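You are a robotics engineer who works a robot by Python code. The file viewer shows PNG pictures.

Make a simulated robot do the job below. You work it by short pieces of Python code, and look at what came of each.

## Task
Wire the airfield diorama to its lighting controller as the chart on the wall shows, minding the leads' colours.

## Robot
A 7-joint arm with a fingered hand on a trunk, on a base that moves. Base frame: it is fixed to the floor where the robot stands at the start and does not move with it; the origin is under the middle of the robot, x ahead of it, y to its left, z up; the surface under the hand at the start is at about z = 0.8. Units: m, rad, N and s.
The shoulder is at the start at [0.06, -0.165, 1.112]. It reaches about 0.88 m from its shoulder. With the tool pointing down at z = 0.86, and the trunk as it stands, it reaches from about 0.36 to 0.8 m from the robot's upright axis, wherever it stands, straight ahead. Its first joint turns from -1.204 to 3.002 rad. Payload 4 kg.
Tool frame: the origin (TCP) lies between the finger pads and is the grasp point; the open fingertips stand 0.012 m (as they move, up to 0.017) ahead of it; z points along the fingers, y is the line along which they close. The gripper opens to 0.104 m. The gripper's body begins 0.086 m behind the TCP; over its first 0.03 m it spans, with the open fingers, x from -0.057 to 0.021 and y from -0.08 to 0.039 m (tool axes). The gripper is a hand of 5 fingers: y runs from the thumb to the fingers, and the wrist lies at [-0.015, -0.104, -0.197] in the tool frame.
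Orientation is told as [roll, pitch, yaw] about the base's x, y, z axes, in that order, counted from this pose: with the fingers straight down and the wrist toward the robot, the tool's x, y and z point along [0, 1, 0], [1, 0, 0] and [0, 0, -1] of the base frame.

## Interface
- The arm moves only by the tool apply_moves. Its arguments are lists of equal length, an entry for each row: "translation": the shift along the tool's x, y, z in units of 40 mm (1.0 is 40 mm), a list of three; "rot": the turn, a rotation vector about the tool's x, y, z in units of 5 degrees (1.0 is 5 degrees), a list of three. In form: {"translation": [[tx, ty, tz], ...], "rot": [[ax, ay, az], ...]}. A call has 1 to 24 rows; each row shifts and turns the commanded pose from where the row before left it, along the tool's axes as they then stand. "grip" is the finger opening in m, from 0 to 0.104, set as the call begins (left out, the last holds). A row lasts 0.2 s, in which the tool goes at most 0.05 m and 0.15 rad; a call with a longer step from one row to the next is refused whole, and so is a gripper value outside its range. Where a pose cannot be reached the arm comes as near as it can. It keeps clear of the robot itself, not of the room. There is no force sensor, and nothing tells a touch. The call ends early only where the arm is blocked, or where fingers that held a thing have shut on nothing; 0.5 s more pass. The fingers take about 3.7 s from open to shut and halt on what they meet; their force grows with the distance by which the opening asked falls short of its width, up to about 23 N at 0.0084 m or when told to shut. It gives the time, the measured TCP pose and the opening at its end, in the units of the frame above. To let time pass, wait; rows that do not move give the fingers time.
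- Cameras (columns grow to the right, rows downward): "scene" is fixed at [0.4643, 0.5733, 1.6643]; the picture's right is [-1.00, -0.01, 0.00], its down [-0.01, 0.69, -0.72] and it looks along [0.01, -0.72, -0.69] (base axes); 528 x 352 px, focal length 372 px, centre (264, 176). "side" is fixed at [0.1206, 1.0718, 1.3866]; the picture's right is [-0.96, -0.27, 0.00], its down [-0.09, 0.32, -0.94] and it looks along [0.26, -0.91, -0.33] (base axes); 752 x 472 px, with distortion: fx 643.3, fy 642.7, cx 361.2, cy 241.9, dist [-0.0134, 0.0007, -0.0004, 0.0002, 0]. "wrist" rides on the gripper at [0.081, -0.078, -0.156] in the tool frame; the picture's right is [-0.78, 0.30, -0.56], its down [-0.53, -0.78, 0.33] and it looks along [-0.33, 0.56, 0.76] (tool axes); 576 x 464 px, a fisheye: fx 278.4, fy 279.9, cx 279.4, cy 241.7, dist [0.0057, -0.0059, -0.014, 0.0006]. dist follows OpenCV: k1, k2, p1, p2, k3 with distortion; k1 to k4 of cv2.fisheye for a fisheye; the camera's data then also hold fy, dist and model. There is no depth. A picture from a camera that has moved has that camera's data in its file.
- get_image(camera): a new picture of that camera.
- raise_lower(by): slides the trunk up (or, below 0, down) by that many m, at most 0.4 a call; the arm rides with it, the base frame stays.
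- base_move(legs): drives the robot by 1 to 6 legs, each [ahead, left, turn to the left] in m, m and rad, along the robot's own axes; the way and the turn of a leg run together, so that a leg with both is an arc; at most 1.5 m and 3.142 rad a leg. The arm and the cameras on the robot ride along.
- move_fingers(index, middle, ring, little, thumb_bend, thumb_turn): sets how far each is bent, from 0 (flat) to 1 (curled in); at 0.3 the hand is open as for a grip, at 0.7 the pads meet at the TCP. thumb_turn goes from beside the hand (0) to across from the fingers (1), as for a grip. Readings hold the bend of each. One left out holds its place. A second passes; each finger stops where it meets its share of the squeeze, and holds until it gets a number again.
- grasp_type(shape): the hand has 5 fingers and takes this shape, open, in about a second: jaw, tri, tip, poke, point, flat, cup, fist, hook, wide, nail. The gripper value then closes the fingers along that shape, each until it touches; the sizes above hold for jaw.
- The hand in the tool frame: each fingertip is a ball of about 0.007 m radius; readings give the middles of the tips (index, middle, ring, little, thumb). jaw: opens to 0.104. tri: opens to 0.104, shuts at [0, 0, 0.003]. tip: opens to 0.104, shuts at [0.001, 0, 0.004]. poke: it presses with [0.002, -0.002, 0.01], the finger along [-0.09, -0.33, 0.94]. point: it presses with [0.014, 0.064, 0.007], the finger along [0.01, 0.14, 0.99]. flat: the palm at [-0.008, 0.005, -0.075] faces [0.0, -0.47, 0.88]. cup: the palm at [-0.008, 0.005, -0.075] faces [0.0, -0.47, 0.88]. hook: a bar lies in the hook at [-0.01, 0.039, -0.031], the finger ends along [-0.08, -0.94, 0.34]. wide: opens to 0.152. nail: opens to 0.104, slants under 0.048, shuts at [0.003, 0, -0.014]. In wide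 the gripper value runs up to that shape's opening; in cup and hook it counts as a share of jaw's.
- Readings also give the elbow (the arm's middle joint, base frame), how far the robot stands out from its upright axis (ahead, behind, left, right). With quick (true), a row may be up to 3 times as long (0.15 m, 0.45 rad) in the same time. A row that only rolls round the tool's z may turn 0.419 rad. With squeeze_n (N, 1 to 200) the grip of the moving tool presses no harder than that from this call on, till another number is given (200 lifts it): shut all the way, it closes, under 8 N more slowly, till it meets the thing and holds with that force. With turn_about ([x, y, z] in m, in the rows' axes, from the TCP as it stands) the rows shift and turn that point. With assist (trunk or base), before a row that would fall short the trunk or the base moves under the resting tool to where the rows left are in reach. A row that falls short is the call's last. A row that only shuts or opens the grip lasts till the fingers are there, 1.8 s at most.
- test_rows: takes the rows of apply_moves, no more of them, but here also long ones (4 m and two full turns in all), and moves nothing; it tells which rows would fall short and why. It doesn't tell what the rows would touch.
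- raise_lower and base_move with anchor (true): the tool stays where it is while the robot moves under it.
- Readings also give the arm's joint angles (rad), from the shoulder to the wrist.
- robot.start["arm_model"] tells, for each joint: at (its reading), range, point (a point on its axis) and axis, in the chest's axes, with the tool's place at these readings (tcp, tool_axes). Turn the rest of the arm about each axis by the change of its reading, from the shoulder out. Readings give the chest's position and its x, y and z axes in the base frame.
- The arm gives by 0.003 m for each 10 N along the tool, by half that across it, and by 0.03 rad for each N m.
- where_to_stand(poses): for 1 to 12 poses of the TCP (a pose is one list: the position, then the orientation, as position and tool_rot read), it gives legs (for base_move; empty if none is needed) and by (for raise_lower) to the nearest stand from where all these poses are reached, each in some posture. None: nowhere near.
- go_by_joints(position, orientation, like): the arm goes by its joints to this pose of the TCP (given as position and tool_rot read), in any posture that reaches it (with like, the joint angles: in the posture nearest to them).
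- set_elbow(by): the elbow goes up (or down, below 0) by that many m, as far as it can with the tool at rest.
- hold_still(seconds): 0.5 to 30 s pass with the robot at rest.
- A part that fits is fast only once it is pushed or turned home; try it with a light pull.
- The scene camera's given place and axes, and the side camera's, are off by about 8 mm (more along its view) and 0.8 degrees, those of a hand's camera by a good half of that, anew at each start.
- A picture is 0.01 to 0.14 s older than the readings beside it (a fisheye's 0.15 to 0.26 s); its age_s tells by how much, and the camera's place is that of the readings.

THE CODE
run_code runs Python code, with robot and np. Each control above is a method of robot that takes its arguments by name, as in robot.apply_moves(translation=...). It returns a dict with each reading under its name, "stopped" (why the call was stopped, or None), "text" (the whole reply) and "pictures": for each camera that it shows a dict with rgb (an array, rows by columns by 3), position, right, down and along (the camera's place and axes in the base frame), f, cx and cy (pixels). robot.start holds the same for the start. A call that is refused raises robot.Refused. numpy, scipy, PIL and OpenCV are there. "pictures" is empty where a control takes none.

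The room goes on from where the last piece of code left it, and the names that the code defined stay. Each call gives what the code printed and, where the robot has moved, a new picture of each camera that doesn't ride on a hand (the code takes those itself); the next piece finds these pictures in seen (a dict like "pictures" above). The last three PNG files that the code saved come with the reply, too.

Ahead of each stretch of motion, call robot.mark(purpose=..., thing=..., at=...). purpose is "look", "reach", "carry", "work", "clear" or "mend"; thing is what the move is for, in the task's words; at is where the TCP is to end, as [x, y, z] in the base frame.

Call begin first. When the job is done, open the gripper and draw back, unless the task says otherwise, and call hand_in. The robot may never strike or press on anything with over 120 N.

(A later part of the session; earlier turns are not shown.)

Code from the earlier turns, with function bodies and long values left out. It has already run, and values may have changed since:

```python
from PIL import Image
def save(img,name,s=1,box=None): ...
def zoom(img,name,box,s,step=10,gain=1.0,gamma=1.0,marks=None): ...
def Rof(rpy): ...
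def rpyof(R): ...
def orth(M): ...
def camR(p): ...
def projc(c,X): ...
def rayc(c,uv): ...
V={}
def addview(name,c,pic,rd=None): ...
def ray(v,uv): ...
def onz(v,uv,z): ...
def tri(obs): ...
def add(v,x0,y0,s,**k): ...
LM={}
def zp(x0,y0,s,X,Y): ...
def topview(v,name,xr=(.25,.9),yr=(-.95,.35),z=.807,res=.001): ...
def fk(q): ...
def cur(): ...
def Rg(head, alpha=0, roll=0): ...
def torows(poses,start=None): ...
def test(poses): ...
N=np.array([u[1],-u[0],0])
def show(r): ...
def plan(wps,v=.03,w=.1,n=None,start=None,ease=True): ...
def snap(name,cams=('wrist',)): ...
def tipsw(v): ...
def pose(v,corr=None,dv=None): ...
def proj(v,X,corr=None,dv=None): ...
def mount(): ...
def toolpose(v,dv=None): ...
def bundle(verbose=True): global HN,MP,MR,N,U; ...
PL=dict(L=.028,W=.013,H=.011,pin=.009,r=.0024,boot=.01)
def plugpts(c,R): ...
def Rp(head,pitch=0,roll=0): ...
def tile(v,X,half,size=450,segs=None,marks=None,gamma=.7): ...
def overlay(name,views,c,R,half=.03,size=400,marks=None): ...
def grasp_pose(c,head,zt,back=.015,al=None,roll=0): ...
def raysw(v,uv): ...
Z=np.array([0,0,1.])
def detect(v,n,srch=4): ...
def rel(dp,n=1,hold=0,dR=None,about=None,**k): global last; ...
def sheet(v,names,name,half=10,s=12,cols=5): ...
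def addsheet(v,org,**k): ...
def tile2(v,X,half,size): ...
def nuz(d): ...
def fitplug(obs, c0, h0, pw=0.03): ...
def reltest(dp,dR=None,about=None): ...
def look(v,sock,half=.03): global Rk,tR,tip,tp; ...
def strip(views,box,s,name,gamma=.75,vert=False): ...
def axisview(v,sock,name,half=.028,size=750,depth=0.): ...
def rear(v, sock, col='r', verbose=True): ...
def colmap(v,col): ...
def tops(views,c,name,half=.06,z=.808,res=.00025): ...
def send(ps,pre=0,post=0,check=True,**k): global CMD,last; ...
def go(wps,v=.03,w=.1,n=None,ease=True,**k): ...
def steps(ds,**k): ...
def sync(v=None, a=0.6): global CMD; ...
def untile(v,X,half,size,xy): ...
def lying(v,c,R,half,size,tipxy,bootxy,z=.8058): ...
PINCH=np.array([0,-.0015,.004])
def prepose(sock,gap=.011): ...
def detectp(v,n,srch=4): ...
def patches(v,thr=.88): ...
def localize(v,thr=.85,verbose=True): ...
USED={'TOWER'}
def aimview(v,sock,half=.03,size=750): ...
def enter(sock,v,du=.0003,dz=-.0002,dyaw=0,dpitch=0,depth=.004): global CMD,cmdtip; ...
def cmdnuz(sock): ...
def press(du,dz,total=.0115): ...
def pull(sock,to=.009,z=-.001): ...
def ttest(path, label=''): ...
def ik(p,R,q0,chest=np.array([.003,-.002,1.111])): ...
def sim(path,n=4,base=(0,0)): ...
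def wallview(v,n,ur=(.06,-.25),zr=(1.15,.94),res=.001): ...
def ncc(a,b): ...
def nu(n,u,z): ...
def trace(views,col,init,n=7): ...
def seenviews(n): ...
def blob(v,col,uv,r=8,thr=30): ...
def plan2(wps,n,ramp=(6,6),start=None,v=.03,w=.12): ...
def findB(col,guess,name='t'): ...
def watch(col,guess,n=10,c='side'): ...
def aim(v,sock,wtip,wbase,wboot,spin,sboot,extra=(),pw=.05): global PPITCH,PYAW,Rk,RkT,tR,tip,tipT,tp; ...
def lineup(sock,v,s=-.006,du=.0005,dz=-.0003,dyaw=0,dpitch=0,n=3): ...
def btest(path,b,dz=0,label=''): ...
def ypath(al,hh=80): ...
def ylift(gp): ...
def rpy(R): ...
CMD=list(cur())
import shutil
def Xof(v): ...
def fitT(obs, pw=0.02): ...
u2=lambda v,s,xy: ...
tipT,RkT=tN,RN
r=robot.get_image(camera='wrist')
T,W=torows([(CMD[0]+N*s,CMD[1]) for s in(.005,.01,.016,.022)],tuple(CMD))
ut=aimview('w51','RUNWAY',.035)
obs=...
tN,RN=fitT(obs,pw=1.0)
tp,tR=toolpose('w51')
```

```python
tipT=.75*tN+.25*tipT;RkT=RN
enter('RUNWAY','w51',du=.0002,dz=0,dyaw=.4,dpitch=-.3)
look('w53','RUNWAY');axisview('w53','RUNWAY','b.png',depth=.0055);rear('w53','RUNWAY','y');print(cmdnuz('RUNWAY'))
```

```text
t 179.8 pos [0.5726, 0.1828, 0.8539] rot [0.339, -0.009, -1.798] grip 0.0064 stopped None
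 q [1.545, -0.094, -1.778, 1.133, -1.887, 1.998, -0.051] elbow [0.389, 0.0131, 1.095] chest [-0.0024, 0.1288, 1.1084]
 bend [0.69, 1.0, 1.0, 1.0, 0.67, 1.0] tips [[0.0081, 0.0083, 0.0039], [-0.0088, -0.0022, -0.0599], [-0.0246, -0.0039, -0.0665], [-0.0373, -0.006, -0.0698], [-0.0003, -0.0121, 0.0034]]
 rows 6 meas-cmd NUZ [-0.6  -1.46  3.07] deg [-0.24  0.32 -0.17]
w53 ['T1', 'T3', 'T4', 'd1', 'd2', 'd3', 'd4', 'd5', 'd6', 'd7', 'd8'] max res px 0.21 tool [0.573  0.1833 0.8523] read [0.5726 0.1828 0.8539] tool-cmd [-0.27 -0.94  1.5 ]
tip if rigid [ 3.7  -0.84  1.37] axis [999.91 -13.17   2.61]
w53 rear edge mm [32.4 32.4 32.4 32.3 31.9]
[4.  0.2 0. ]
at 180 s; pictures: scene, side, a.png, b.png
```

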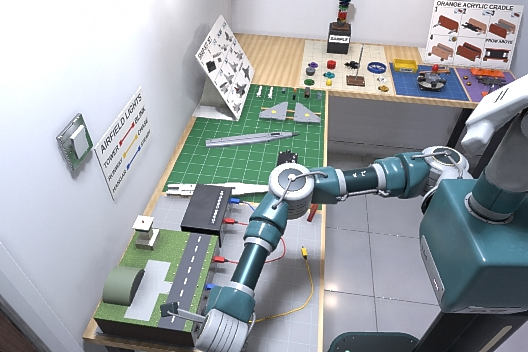

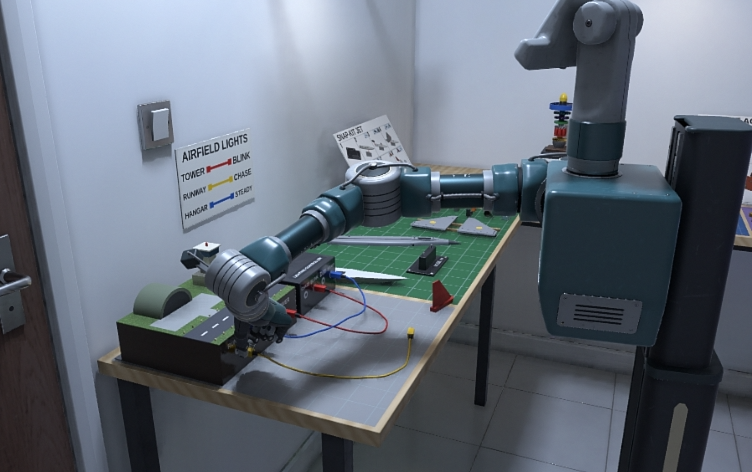

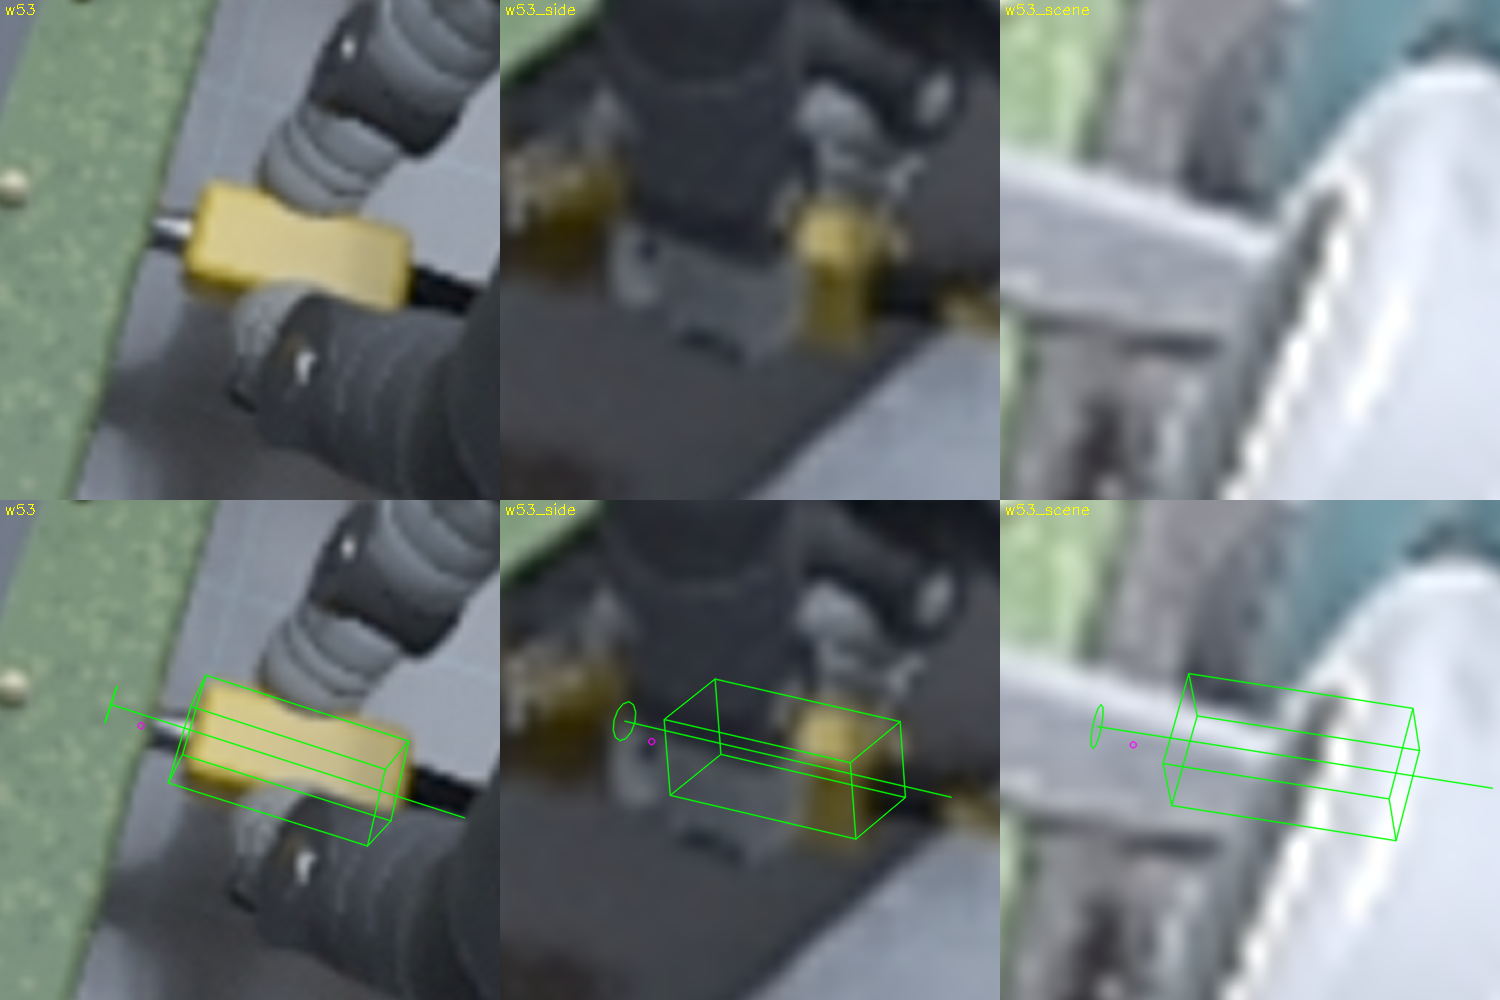

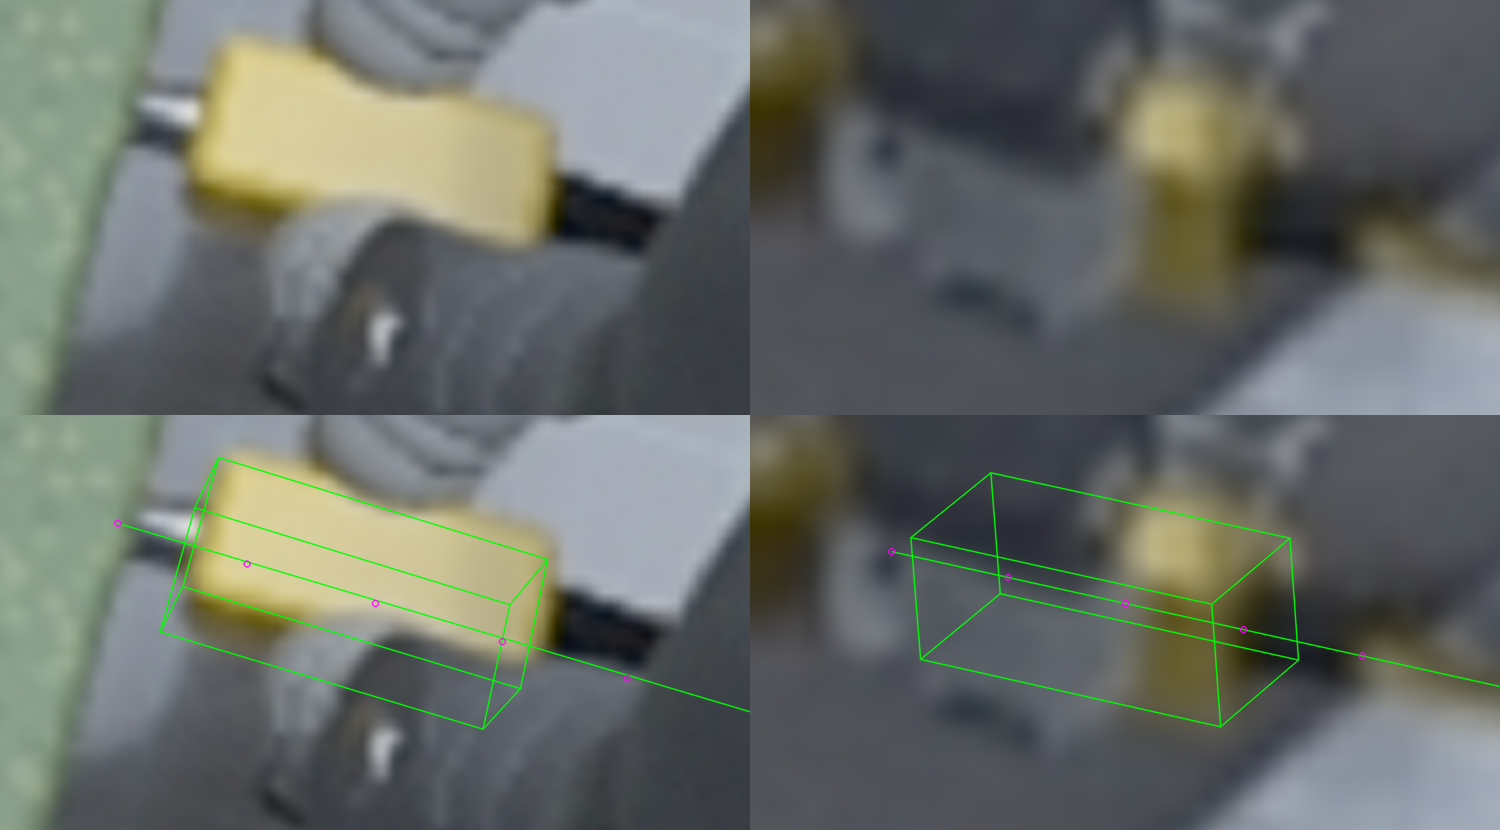

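```python
press(.0016,0,.0122)
look('w54','RUNWAY');axisview('w54','RUNWAY','b.png',depth=.0);rear('w54','RUNWAY','y');print(cmdnuz('RUNWAY'))
```

```text
t 182.0 pos [0.5802, 0.184, 0.8522] rot [0.331, -0.01, -1.797] grip 0.0055 stopped None
 q [1.545, -0.115, -1.785, 1.072, -1.89, 1.981, -0.098] elbow [0.3889, 0.0218, 1.0933] chest [-0.0053, 0.1283, 1.1085]
 bend [0.67, 1.0, 1.0, 1.0, 0.66, 1.0] tips [[0.0007, 0.0091, 0.0043], [-0.0088, -0.0022, -0.0599], [-0.0246, -0.0039, -0.0665], [-0.0373, -0.006, -0.0698], [-0.0019, -0.0115, 0.002]]
 rows 7 meas-cmd NUZ [-5.42 -0.87  2.37] deg [-0.19  0.78 -0.12]
w54 ['T1', 'T3', 'T4', 'd1', 'd2', 'd3', 'd4', 'd5', 'd6', 'd7', 'd8'] max res px 3.1 tool [0.5799 0.1848 0.8522] read [0.5802 0.184  0.8522] tool-cmd [-5.78 -0.16  2.39]
tip if rigid [10.34  1.57  1.06] axis [999.92 -11.57  -4.98]
w54 rear edge mm [29.2 29.3 29.4 29.4 29. ]
[16.2  1.8 -1. ]
at 182 s; pictures: scene, side, a.png, b.png
```

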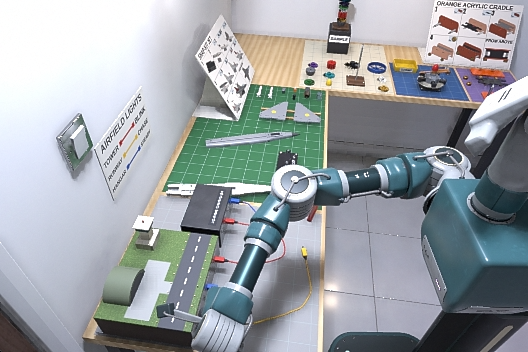

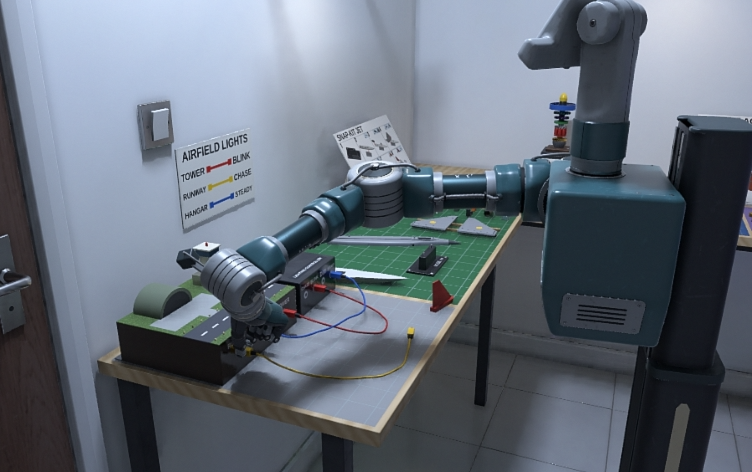

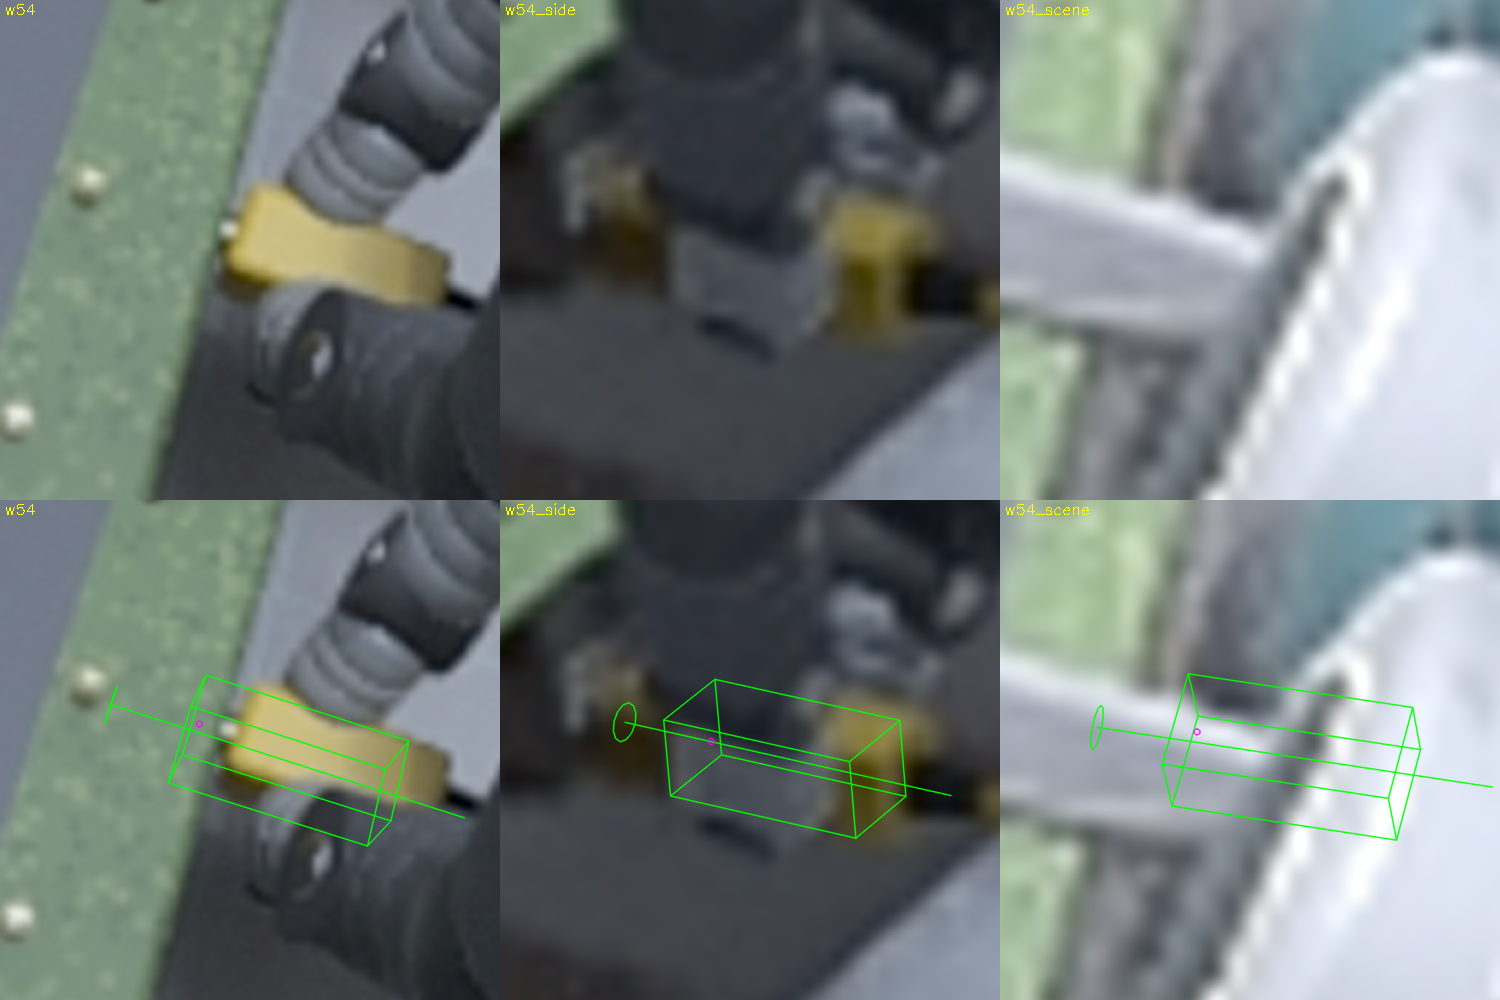

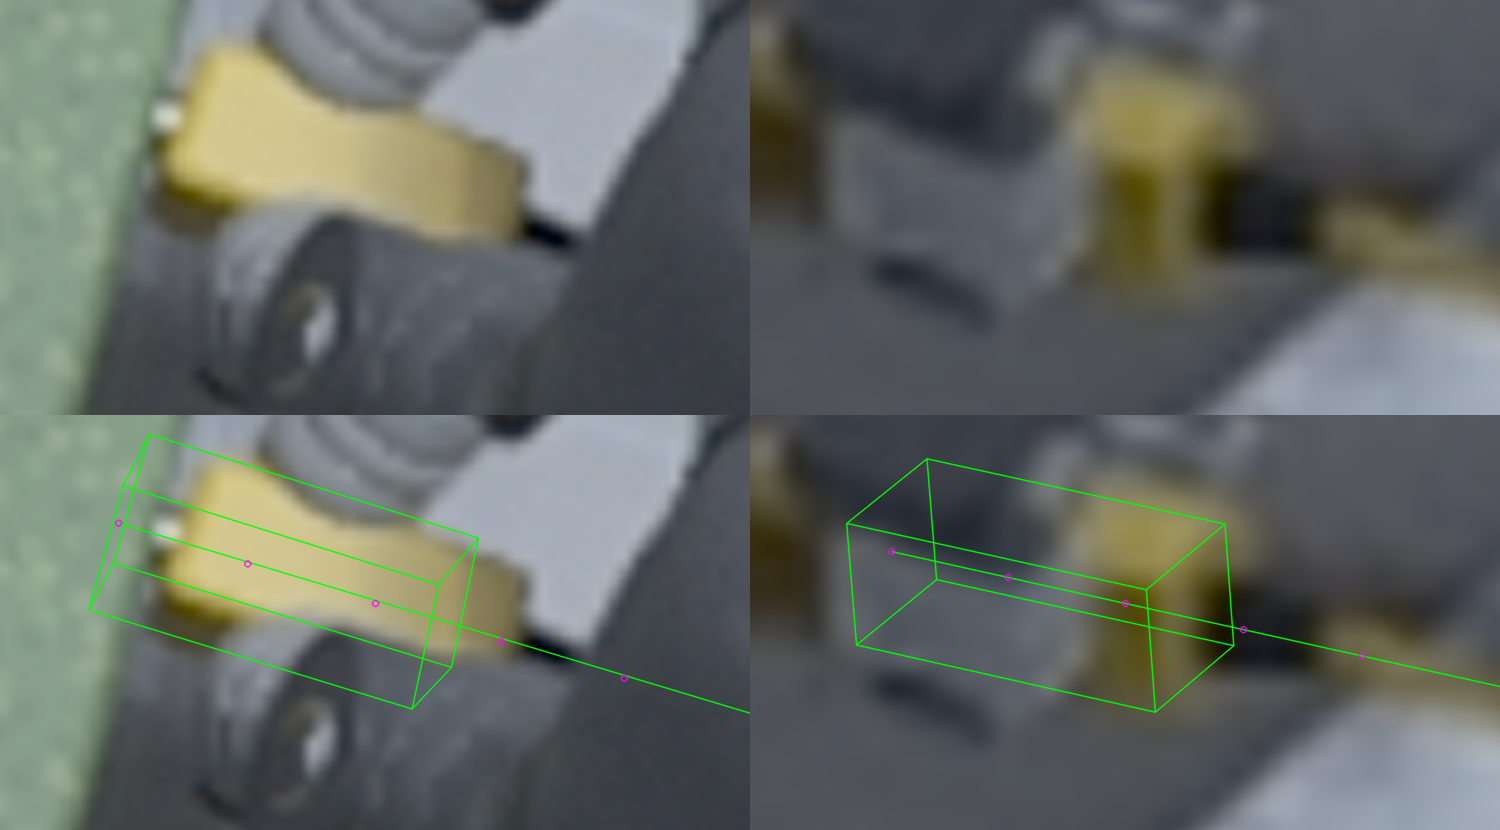

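```python
steps([N*.0012-Z*.0004+U*.0002,N*.0015-Z*.0003,N*.0015])
look('w55','RUNWAY');axisview('w55','RUNWAY','b.png',depth=.0);rear('w55','RUNWAY','y');print(cmdnuz('RUNWAY'))
```

```text
t 182.9 pos [0.5849, 0.183, 0.8527] rot [0.331, -0.008, -1.799] grip 0.005 stopped None
 q [1.543, -0.12, -1.791, 1.049, -1.894, 1.972, -0.112] elbow [0.3895, 0.0246, 1.0963] chest [-0.0047, 0.1277, 1.1094]
 bend [0.67, 1.0, 1.0, 1.0, 0.67, 1.0] tips [[0.0011, 0.0102, 0.0037], [-0.0088, -0.0022, -0.0599], [-0.0246, -0.0039, -0.0665], [-0.0373, -0.006, -0.0698], [-0.0048, -0.0102, 0.0011]]
 rows 3 meas-cmd NUZ [-4.83 -1.45  3.57] deg [-0.08  0.76 -0.23]
w55 ['T1', 'T3', 'T4', 'd1', 'd2', 'd3', 'd4', 'd5', 'd6', 'd7', 'd8'] max res px 0.24 tool [0.5851 0.1833 0.8516] read [0.5849 0.183  0.8527] tool-cmd [-4.71 -1.09  2.47]
tip if rigid [15.6   0.82  0.43] axis [999.91 -12.62  -5.52]
w55 rear edge mm [25.8 26.1 26.1 25.8 25. ]
[20.4  2.  -1.7]
at 183 s; pictures: scene, side, a.png, b.png
```

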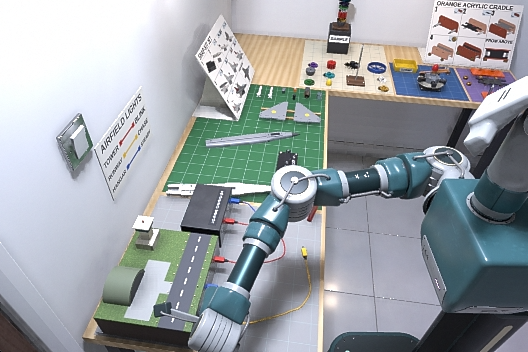

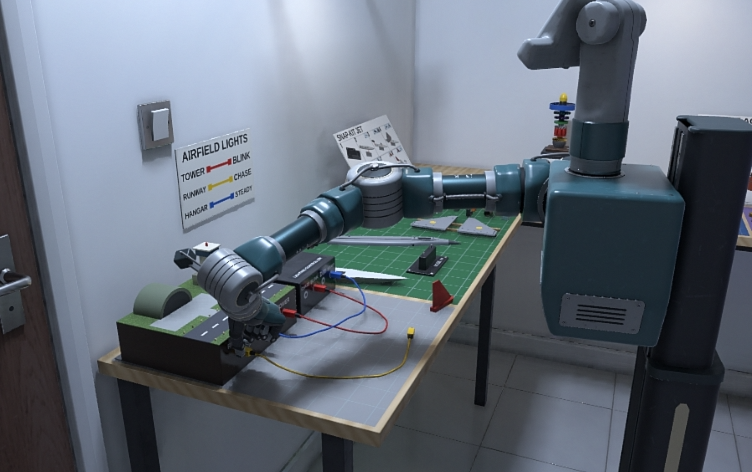

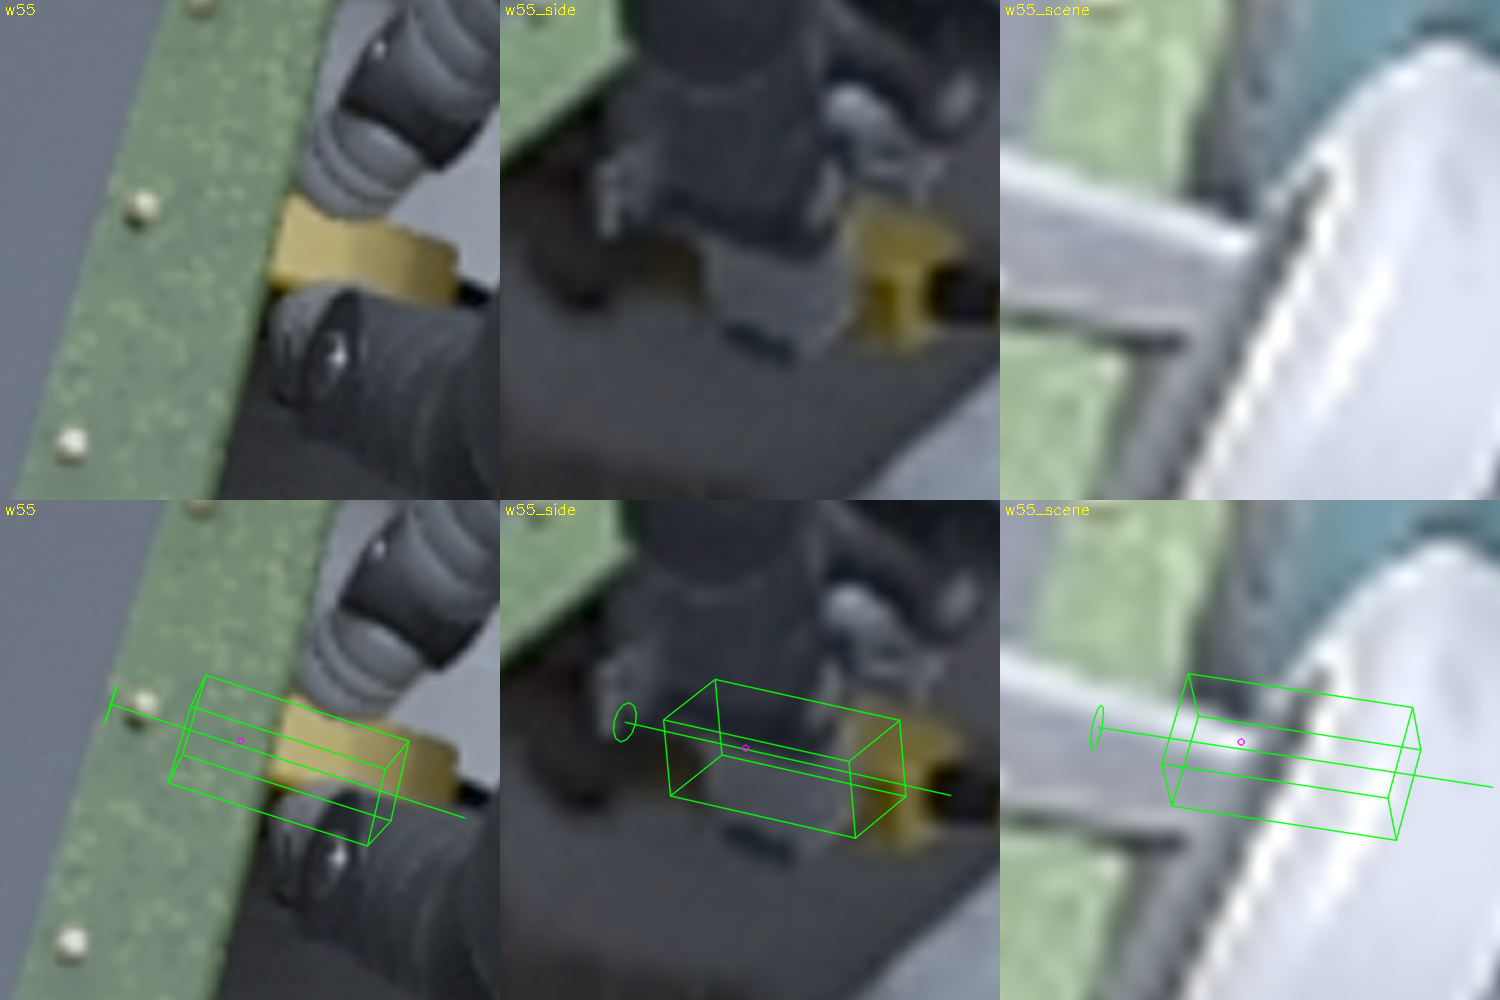

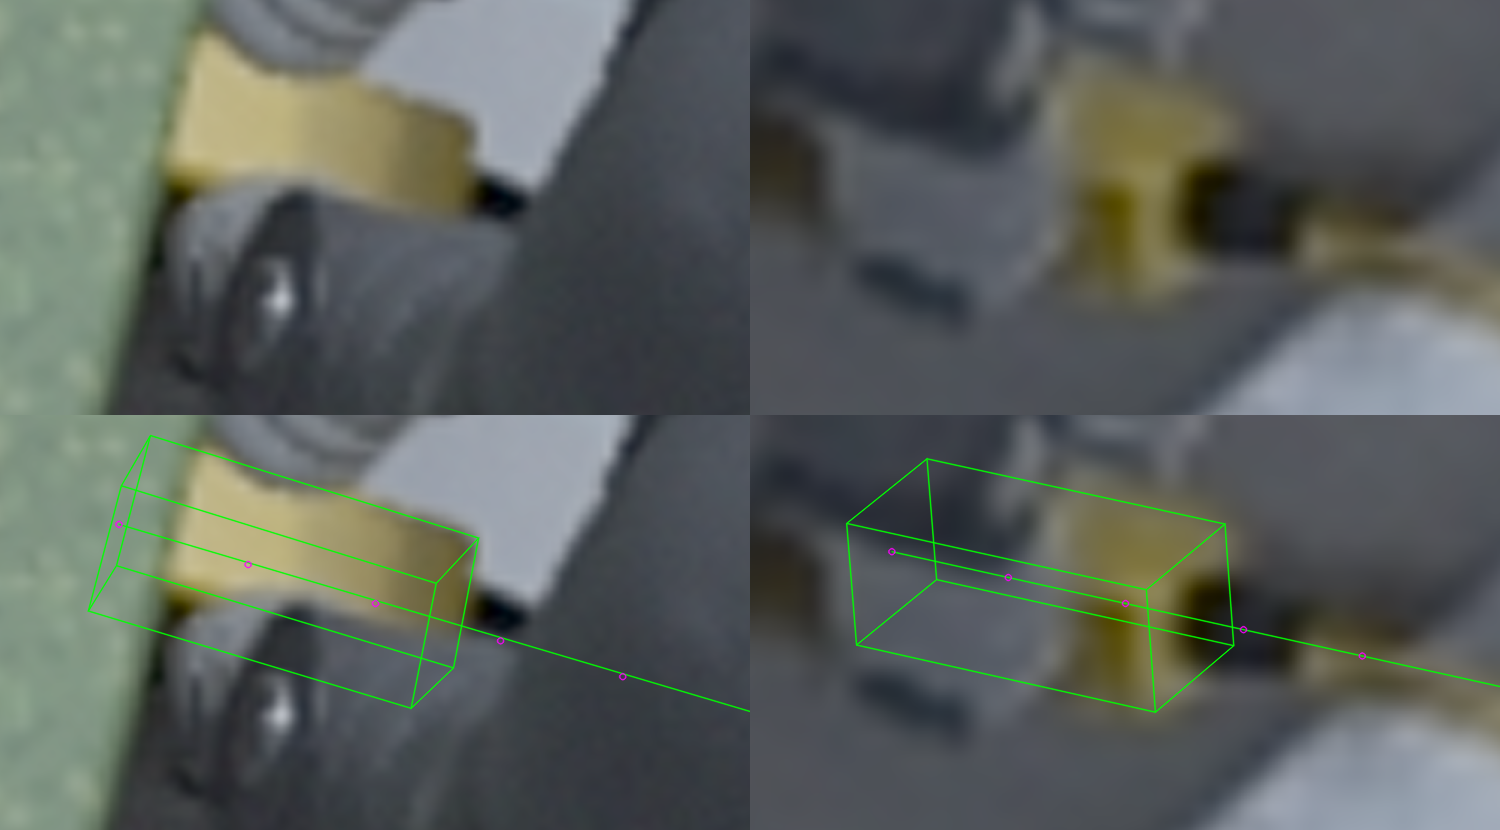

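```python
pull('RUNWAY',.0115,-.001)
look('w56','RUNWAY');axisview('w56','RUNWAY','b.png',depth=.0);rear('w56','RUNWAY','y');print(cmdnuz('RUNWAY'))
Bg=np.array([.328,-.042,.8058])
Image.fromarray(np.hstack([tile('w56'+s,Bg,.05,500) for s in('','_side','_scene')])).save('c.png')
```

```text
t 183.6 pos [0.5828, 0.1833, 0.8512] rot [0.343, -0.005, -1.801] grip 0.0051 stopped None
 q [1.546, -0.108, -1.787, 1.086, -1.894, 1.981, -0.082] elbow [0.3909, 0.0176, 1.093] chest [-0.0014, 0.1287, 1.1074]
 bend [0.67, 1.0, 1.0, 1.0, 0.67, 1.0] tips [[0.0005, 0.0085, 0.0035], [-0.0088, -0.0022, -0.0599], [-0.0246, -0.0039, -0.0665], [-0.0373, -0.006, -0.0698], [-0.0033, -0.0114, 0.0022]]
 rows 3 meas-cmd NUZ [ 1.95 -1.43  1.37] deg [-0.07  0.05 -0.34]
w56 ['T1', 'T3', 'T4', 'd1', 'd2', 'd3', 'd4', 'd5', 'd6', 'd7', 'd8'] max res px 0.25 tool [0.5839 0.1833 0.8513] read [0.5828 0.1833 0.8512] tool-cmd [ 3.07 -1.32  1.48]
tip if rigid [14.55  0.57  0.39] axis [999.9  -13.75   4.1 ]
w56 rear edge mm [25.5 25.8 25.8 25.5 24.6]
[11.5  2.  -1. ]
at 184 s; pictures: scene, side, a.png, b.png, c.png
```

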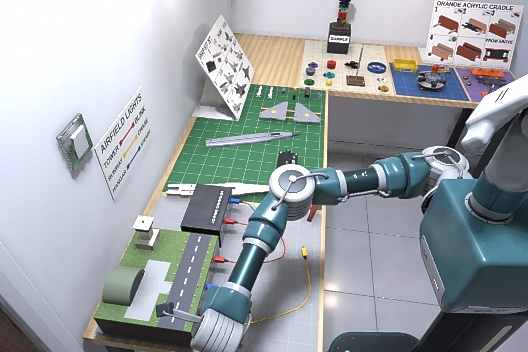

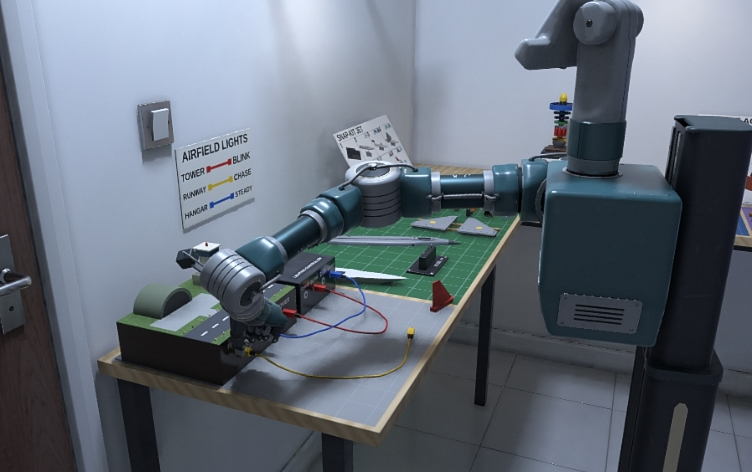

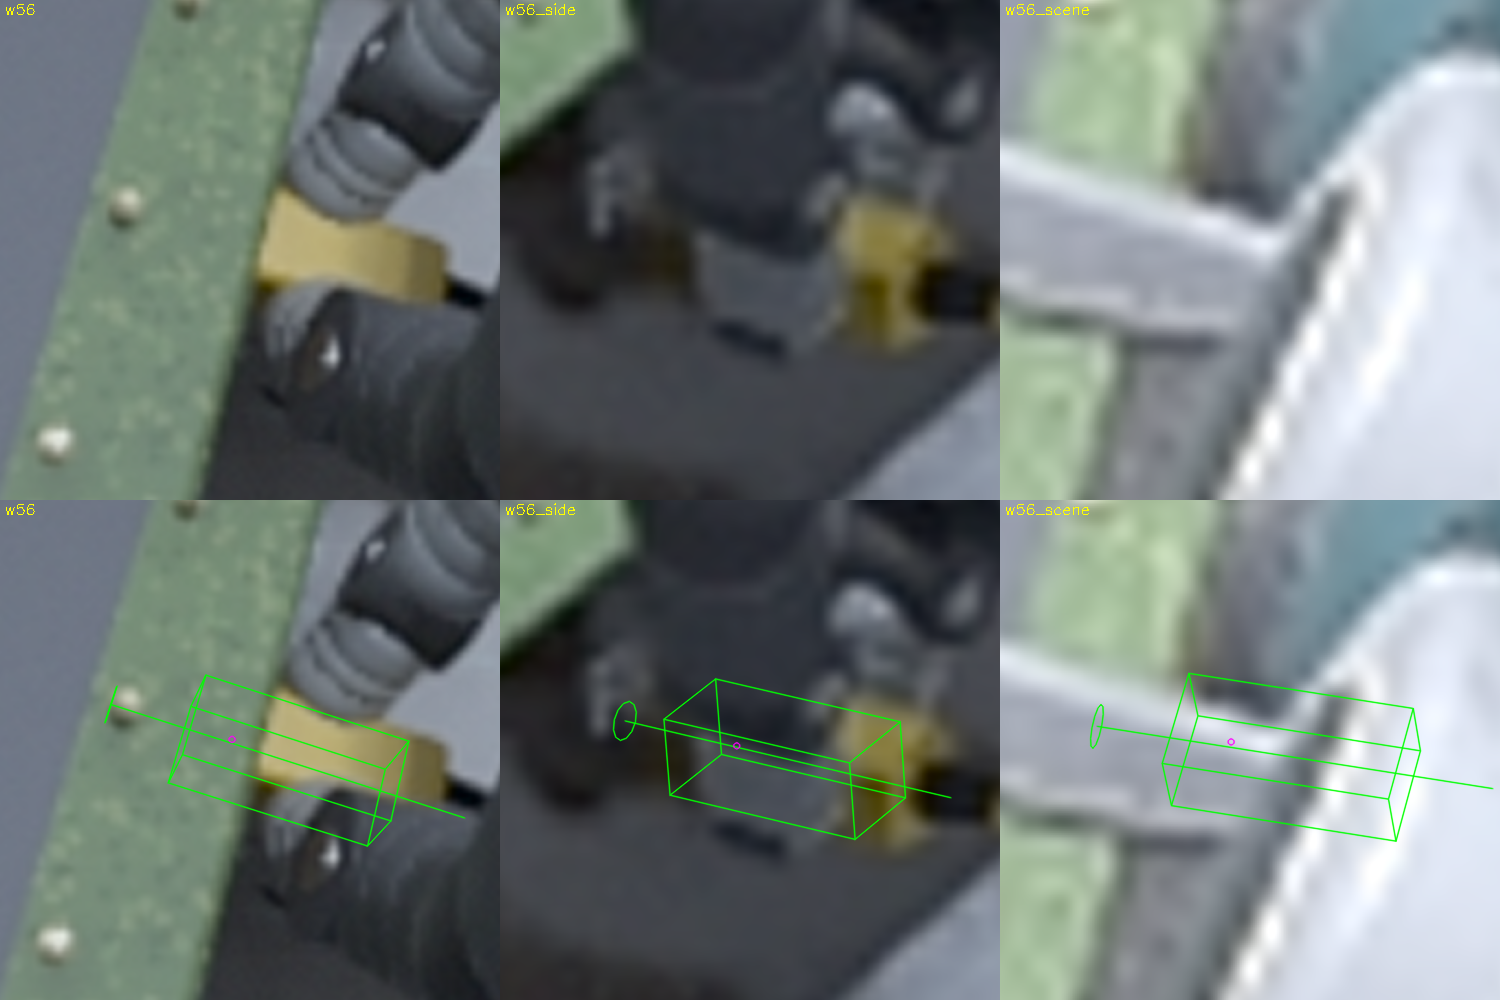

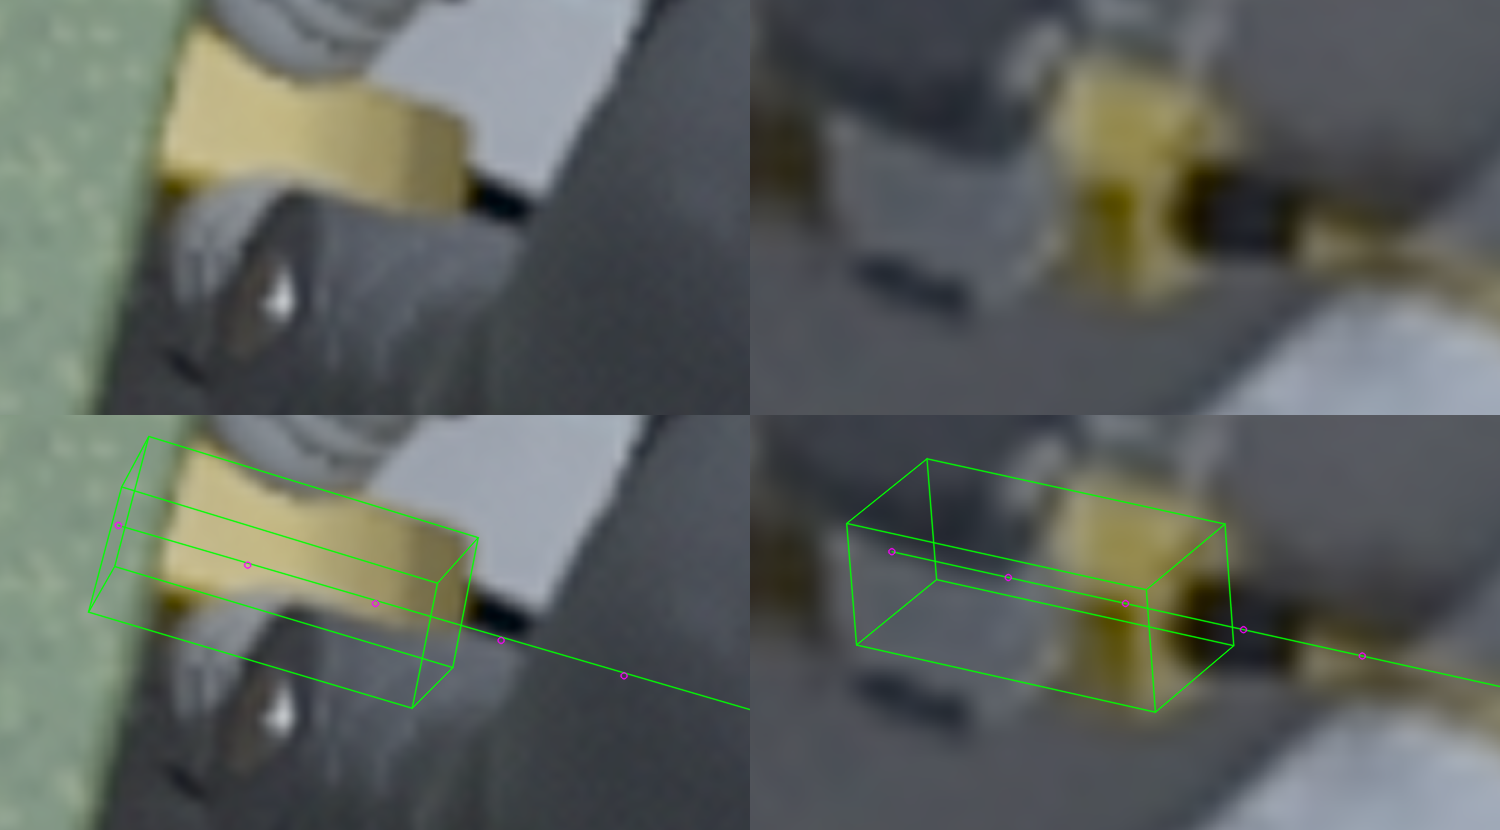

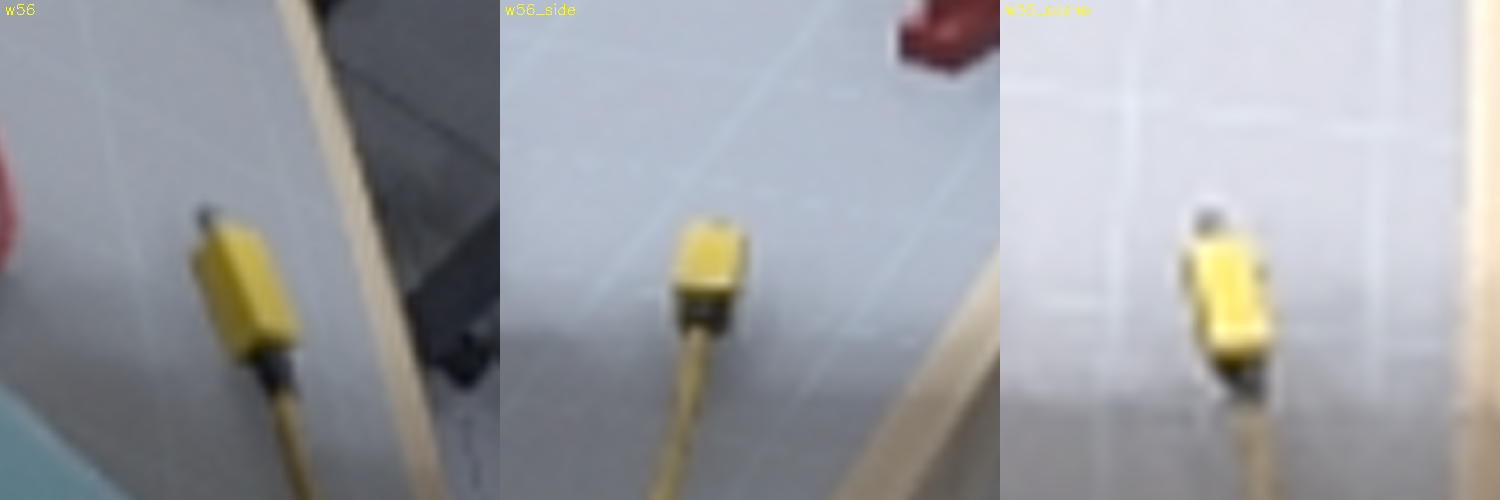

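```python
USED.add('RUNWAY')
res=[]
for v,a,b in(('w56_scene',(208,212),(250,398)),('w56',(203,208),(283,392))):
    A_=onz(v,untile(v,Bg,.05,500,a),.8058);B_=onz(v,untile(v,Bg,.05,500,b),.8058);d=A_-B_;h=np.degrees(np.arctan2(d[1],d[0]));print(v,A_,B_,np.linalg.norm(d),h);res.append((A_-d/np.linalg.norm(d)*PL['pin'],h))
fB=(res[0][0]+res[1][0])/2;hB=(res[0][1]+res[1][1])/2;print(fB,hB,PINCH)
overlay('a.png',['w56','w56_side','w56_scene'],fB,Rp(hB),half=.035,size=450)
gp=grasp_pose(fB,hB,.8081,back=.0148);print(gp[0])
up=CMD[0]-N*.02+Z*.04
pathB=[(up,CMD[1]),(np.array([.50,.13,.925]),Rg(-28,22)),(np.array([.385,.015,.895]),Rg(-62,22)),(gp[0]+Z*.04+[.004,.003,0],gp[1]),(gp[0]+Z*.022,gp[1])]
ttest([(p,R,0) for p,R in pathB+[gp,(gp[0]+Z*.05,gp[1]),(np.array([.42,-.06,.90]),Rg(-40,22)),prepose('CHASE',.03),prepose('CHASE',-.02)]])
```

```text
w56_scene [ 0.3356 -0.0509  0.8058] [ 0.3307 -0.0078  0.8058] 0.0434096051404695 -83.53905961856319
w56 [ 0.3381 -0.0487  0.8058] [ 0.3326 -0.0059  0.8058] 0.04323645672075799 -82.6491840889967
[ 0.3357 -0.0404  0.8058] -83.09412185377994 [ 0.     -0.0015  0.004 ]
[ 0.3323 -0.0244  0.8118]
 every row is in reach
at 184 s; pictures: scene, side, a.png
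```

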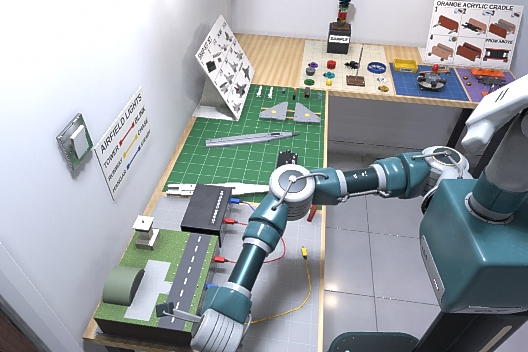

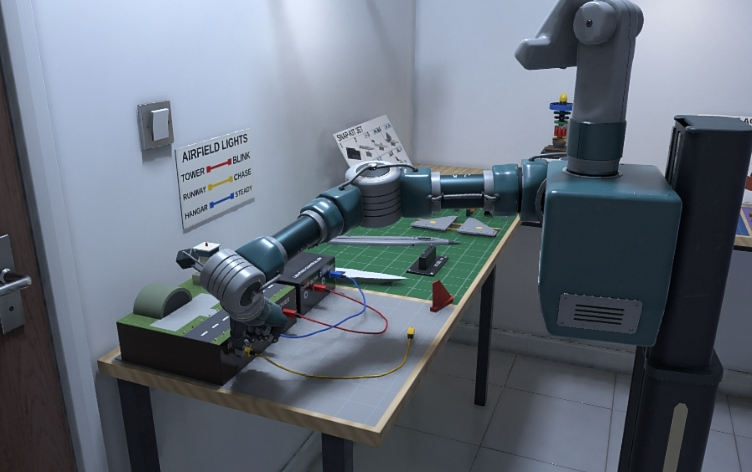

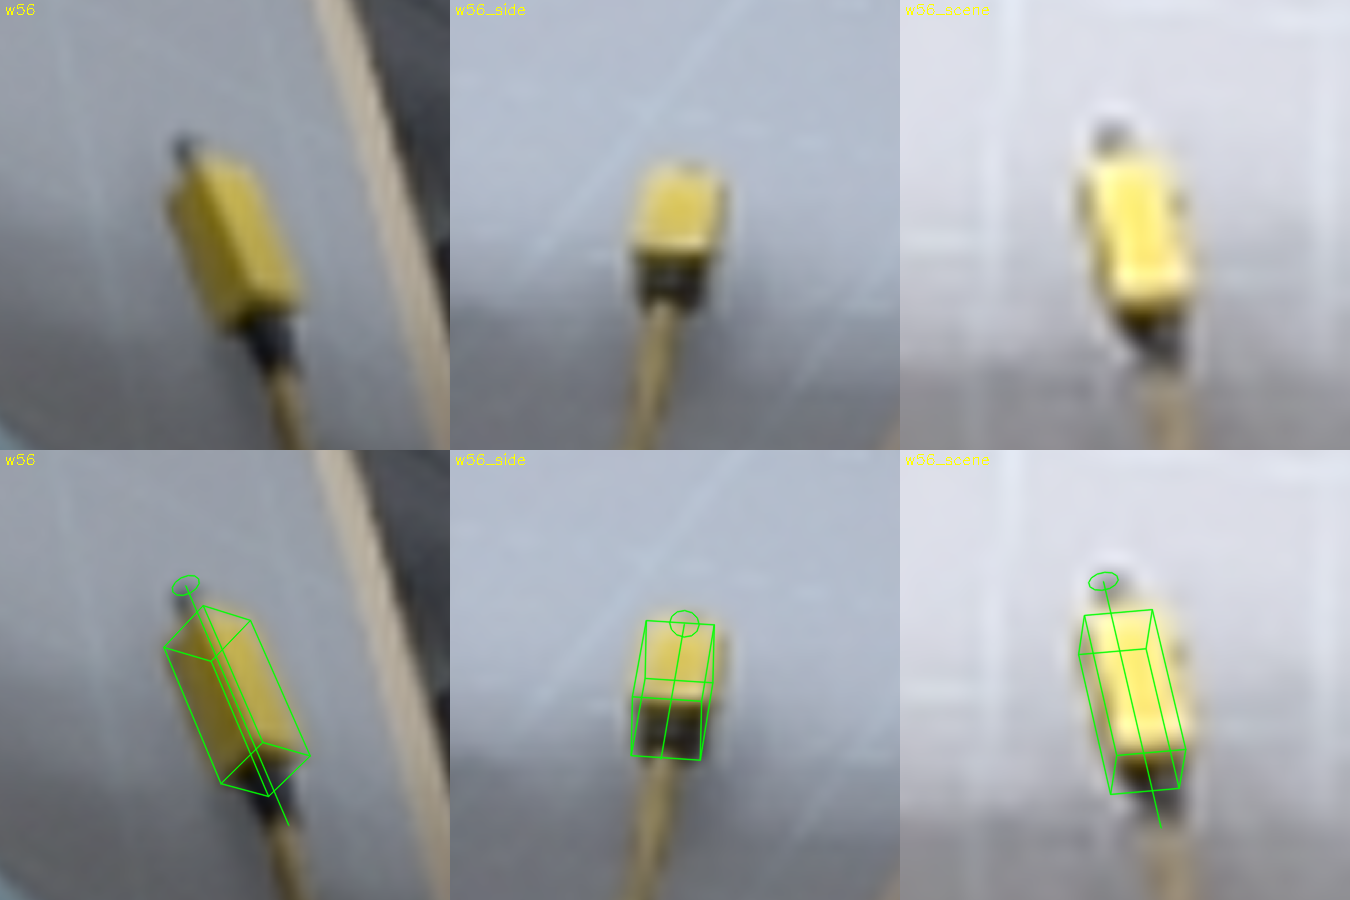

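```python
print('red apex',tri({'w56_side':np.array([387.,324]),'w48_side':np.array([387.,324]),'w47_scene':np.array([285.,247])}))
robot.mark(purpose='clear',thing='yellow plug in RUNWAY',at=up.tolist())
go([(up,CMD[1])],v=.015,pre=1,grip=.026)
robot.mark(purpose='reach',thing='yellow lead, second plug',at=gp[0].tolist())
send(plan2(pathB[1:],19,ramp=(2,5)))
snap('w57',('wrist','scene','side'))
overlay('a.png',['w57','w57_side','w57_scene'],fB,Rp(hB),half=.035,size=500)
Image.fromarray(V['w57']['rgb']).save('b.png')
```

```text
red apex [ 0.3843 -0.0432  0.8102]
t 185.8 pos [0.5613, 0.1859, 0.8907] rot [0.342, -0.007, -1.797] grip 0.0241 stopped None
 q [1.644, -0.084, -1.803, 1.21, -1.77, 2.011, -0.007] elbow [0.3922, 0.0129, 1.1327] chest [-0.0016, 0.1269, 1.1116]
 bend [0.59, 0.93, 0.95, 0.96, 0.61, 1.0] tips [[0.0004, 0.0202, 0.0043], [-0.0081, -0.0032, -0.0477], [-0.0251, -0.0065, -0.056], [-0.0361, -0.008, -0.0621], [-0.0001, -0.0207, 0.0035]]
 rows 5 meas-cmd NUZ [ 0.29 -1.66  0.87] deg [-0.17  0.13 -0.11]
t 189.9 pos [0.3334, -0.0245, 0.8338] rot [0.383, -0.001, -3.023] grip 0.0241 stopped None
 q [1.838, 0.508, -2.211, 1.974, -1.037, 1.578, 1.25] elbow [0.3543, -0.185, 1.1839] chest [-0.0029, 0.1266, 1.1111]
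 bend [0.59, 0.93, 0.95, 0.96, 0.61, 1.0] tips [[0.0004, 0.0202, 0.0043], [-0.0081, -0.0032, -0.0477], [-0.0251, -0.0065, -0.056], [-0.0361, -0.008, -0.0621], [-0.0001, -0.0207, 0.0035]]
 rows 19 meas-cmd NUZ [ 1.15  0.04 -0.01] deg [ 0.05  0.06 -0.11]
at 190 s; pictures: scene, side, a.png, b.png
```

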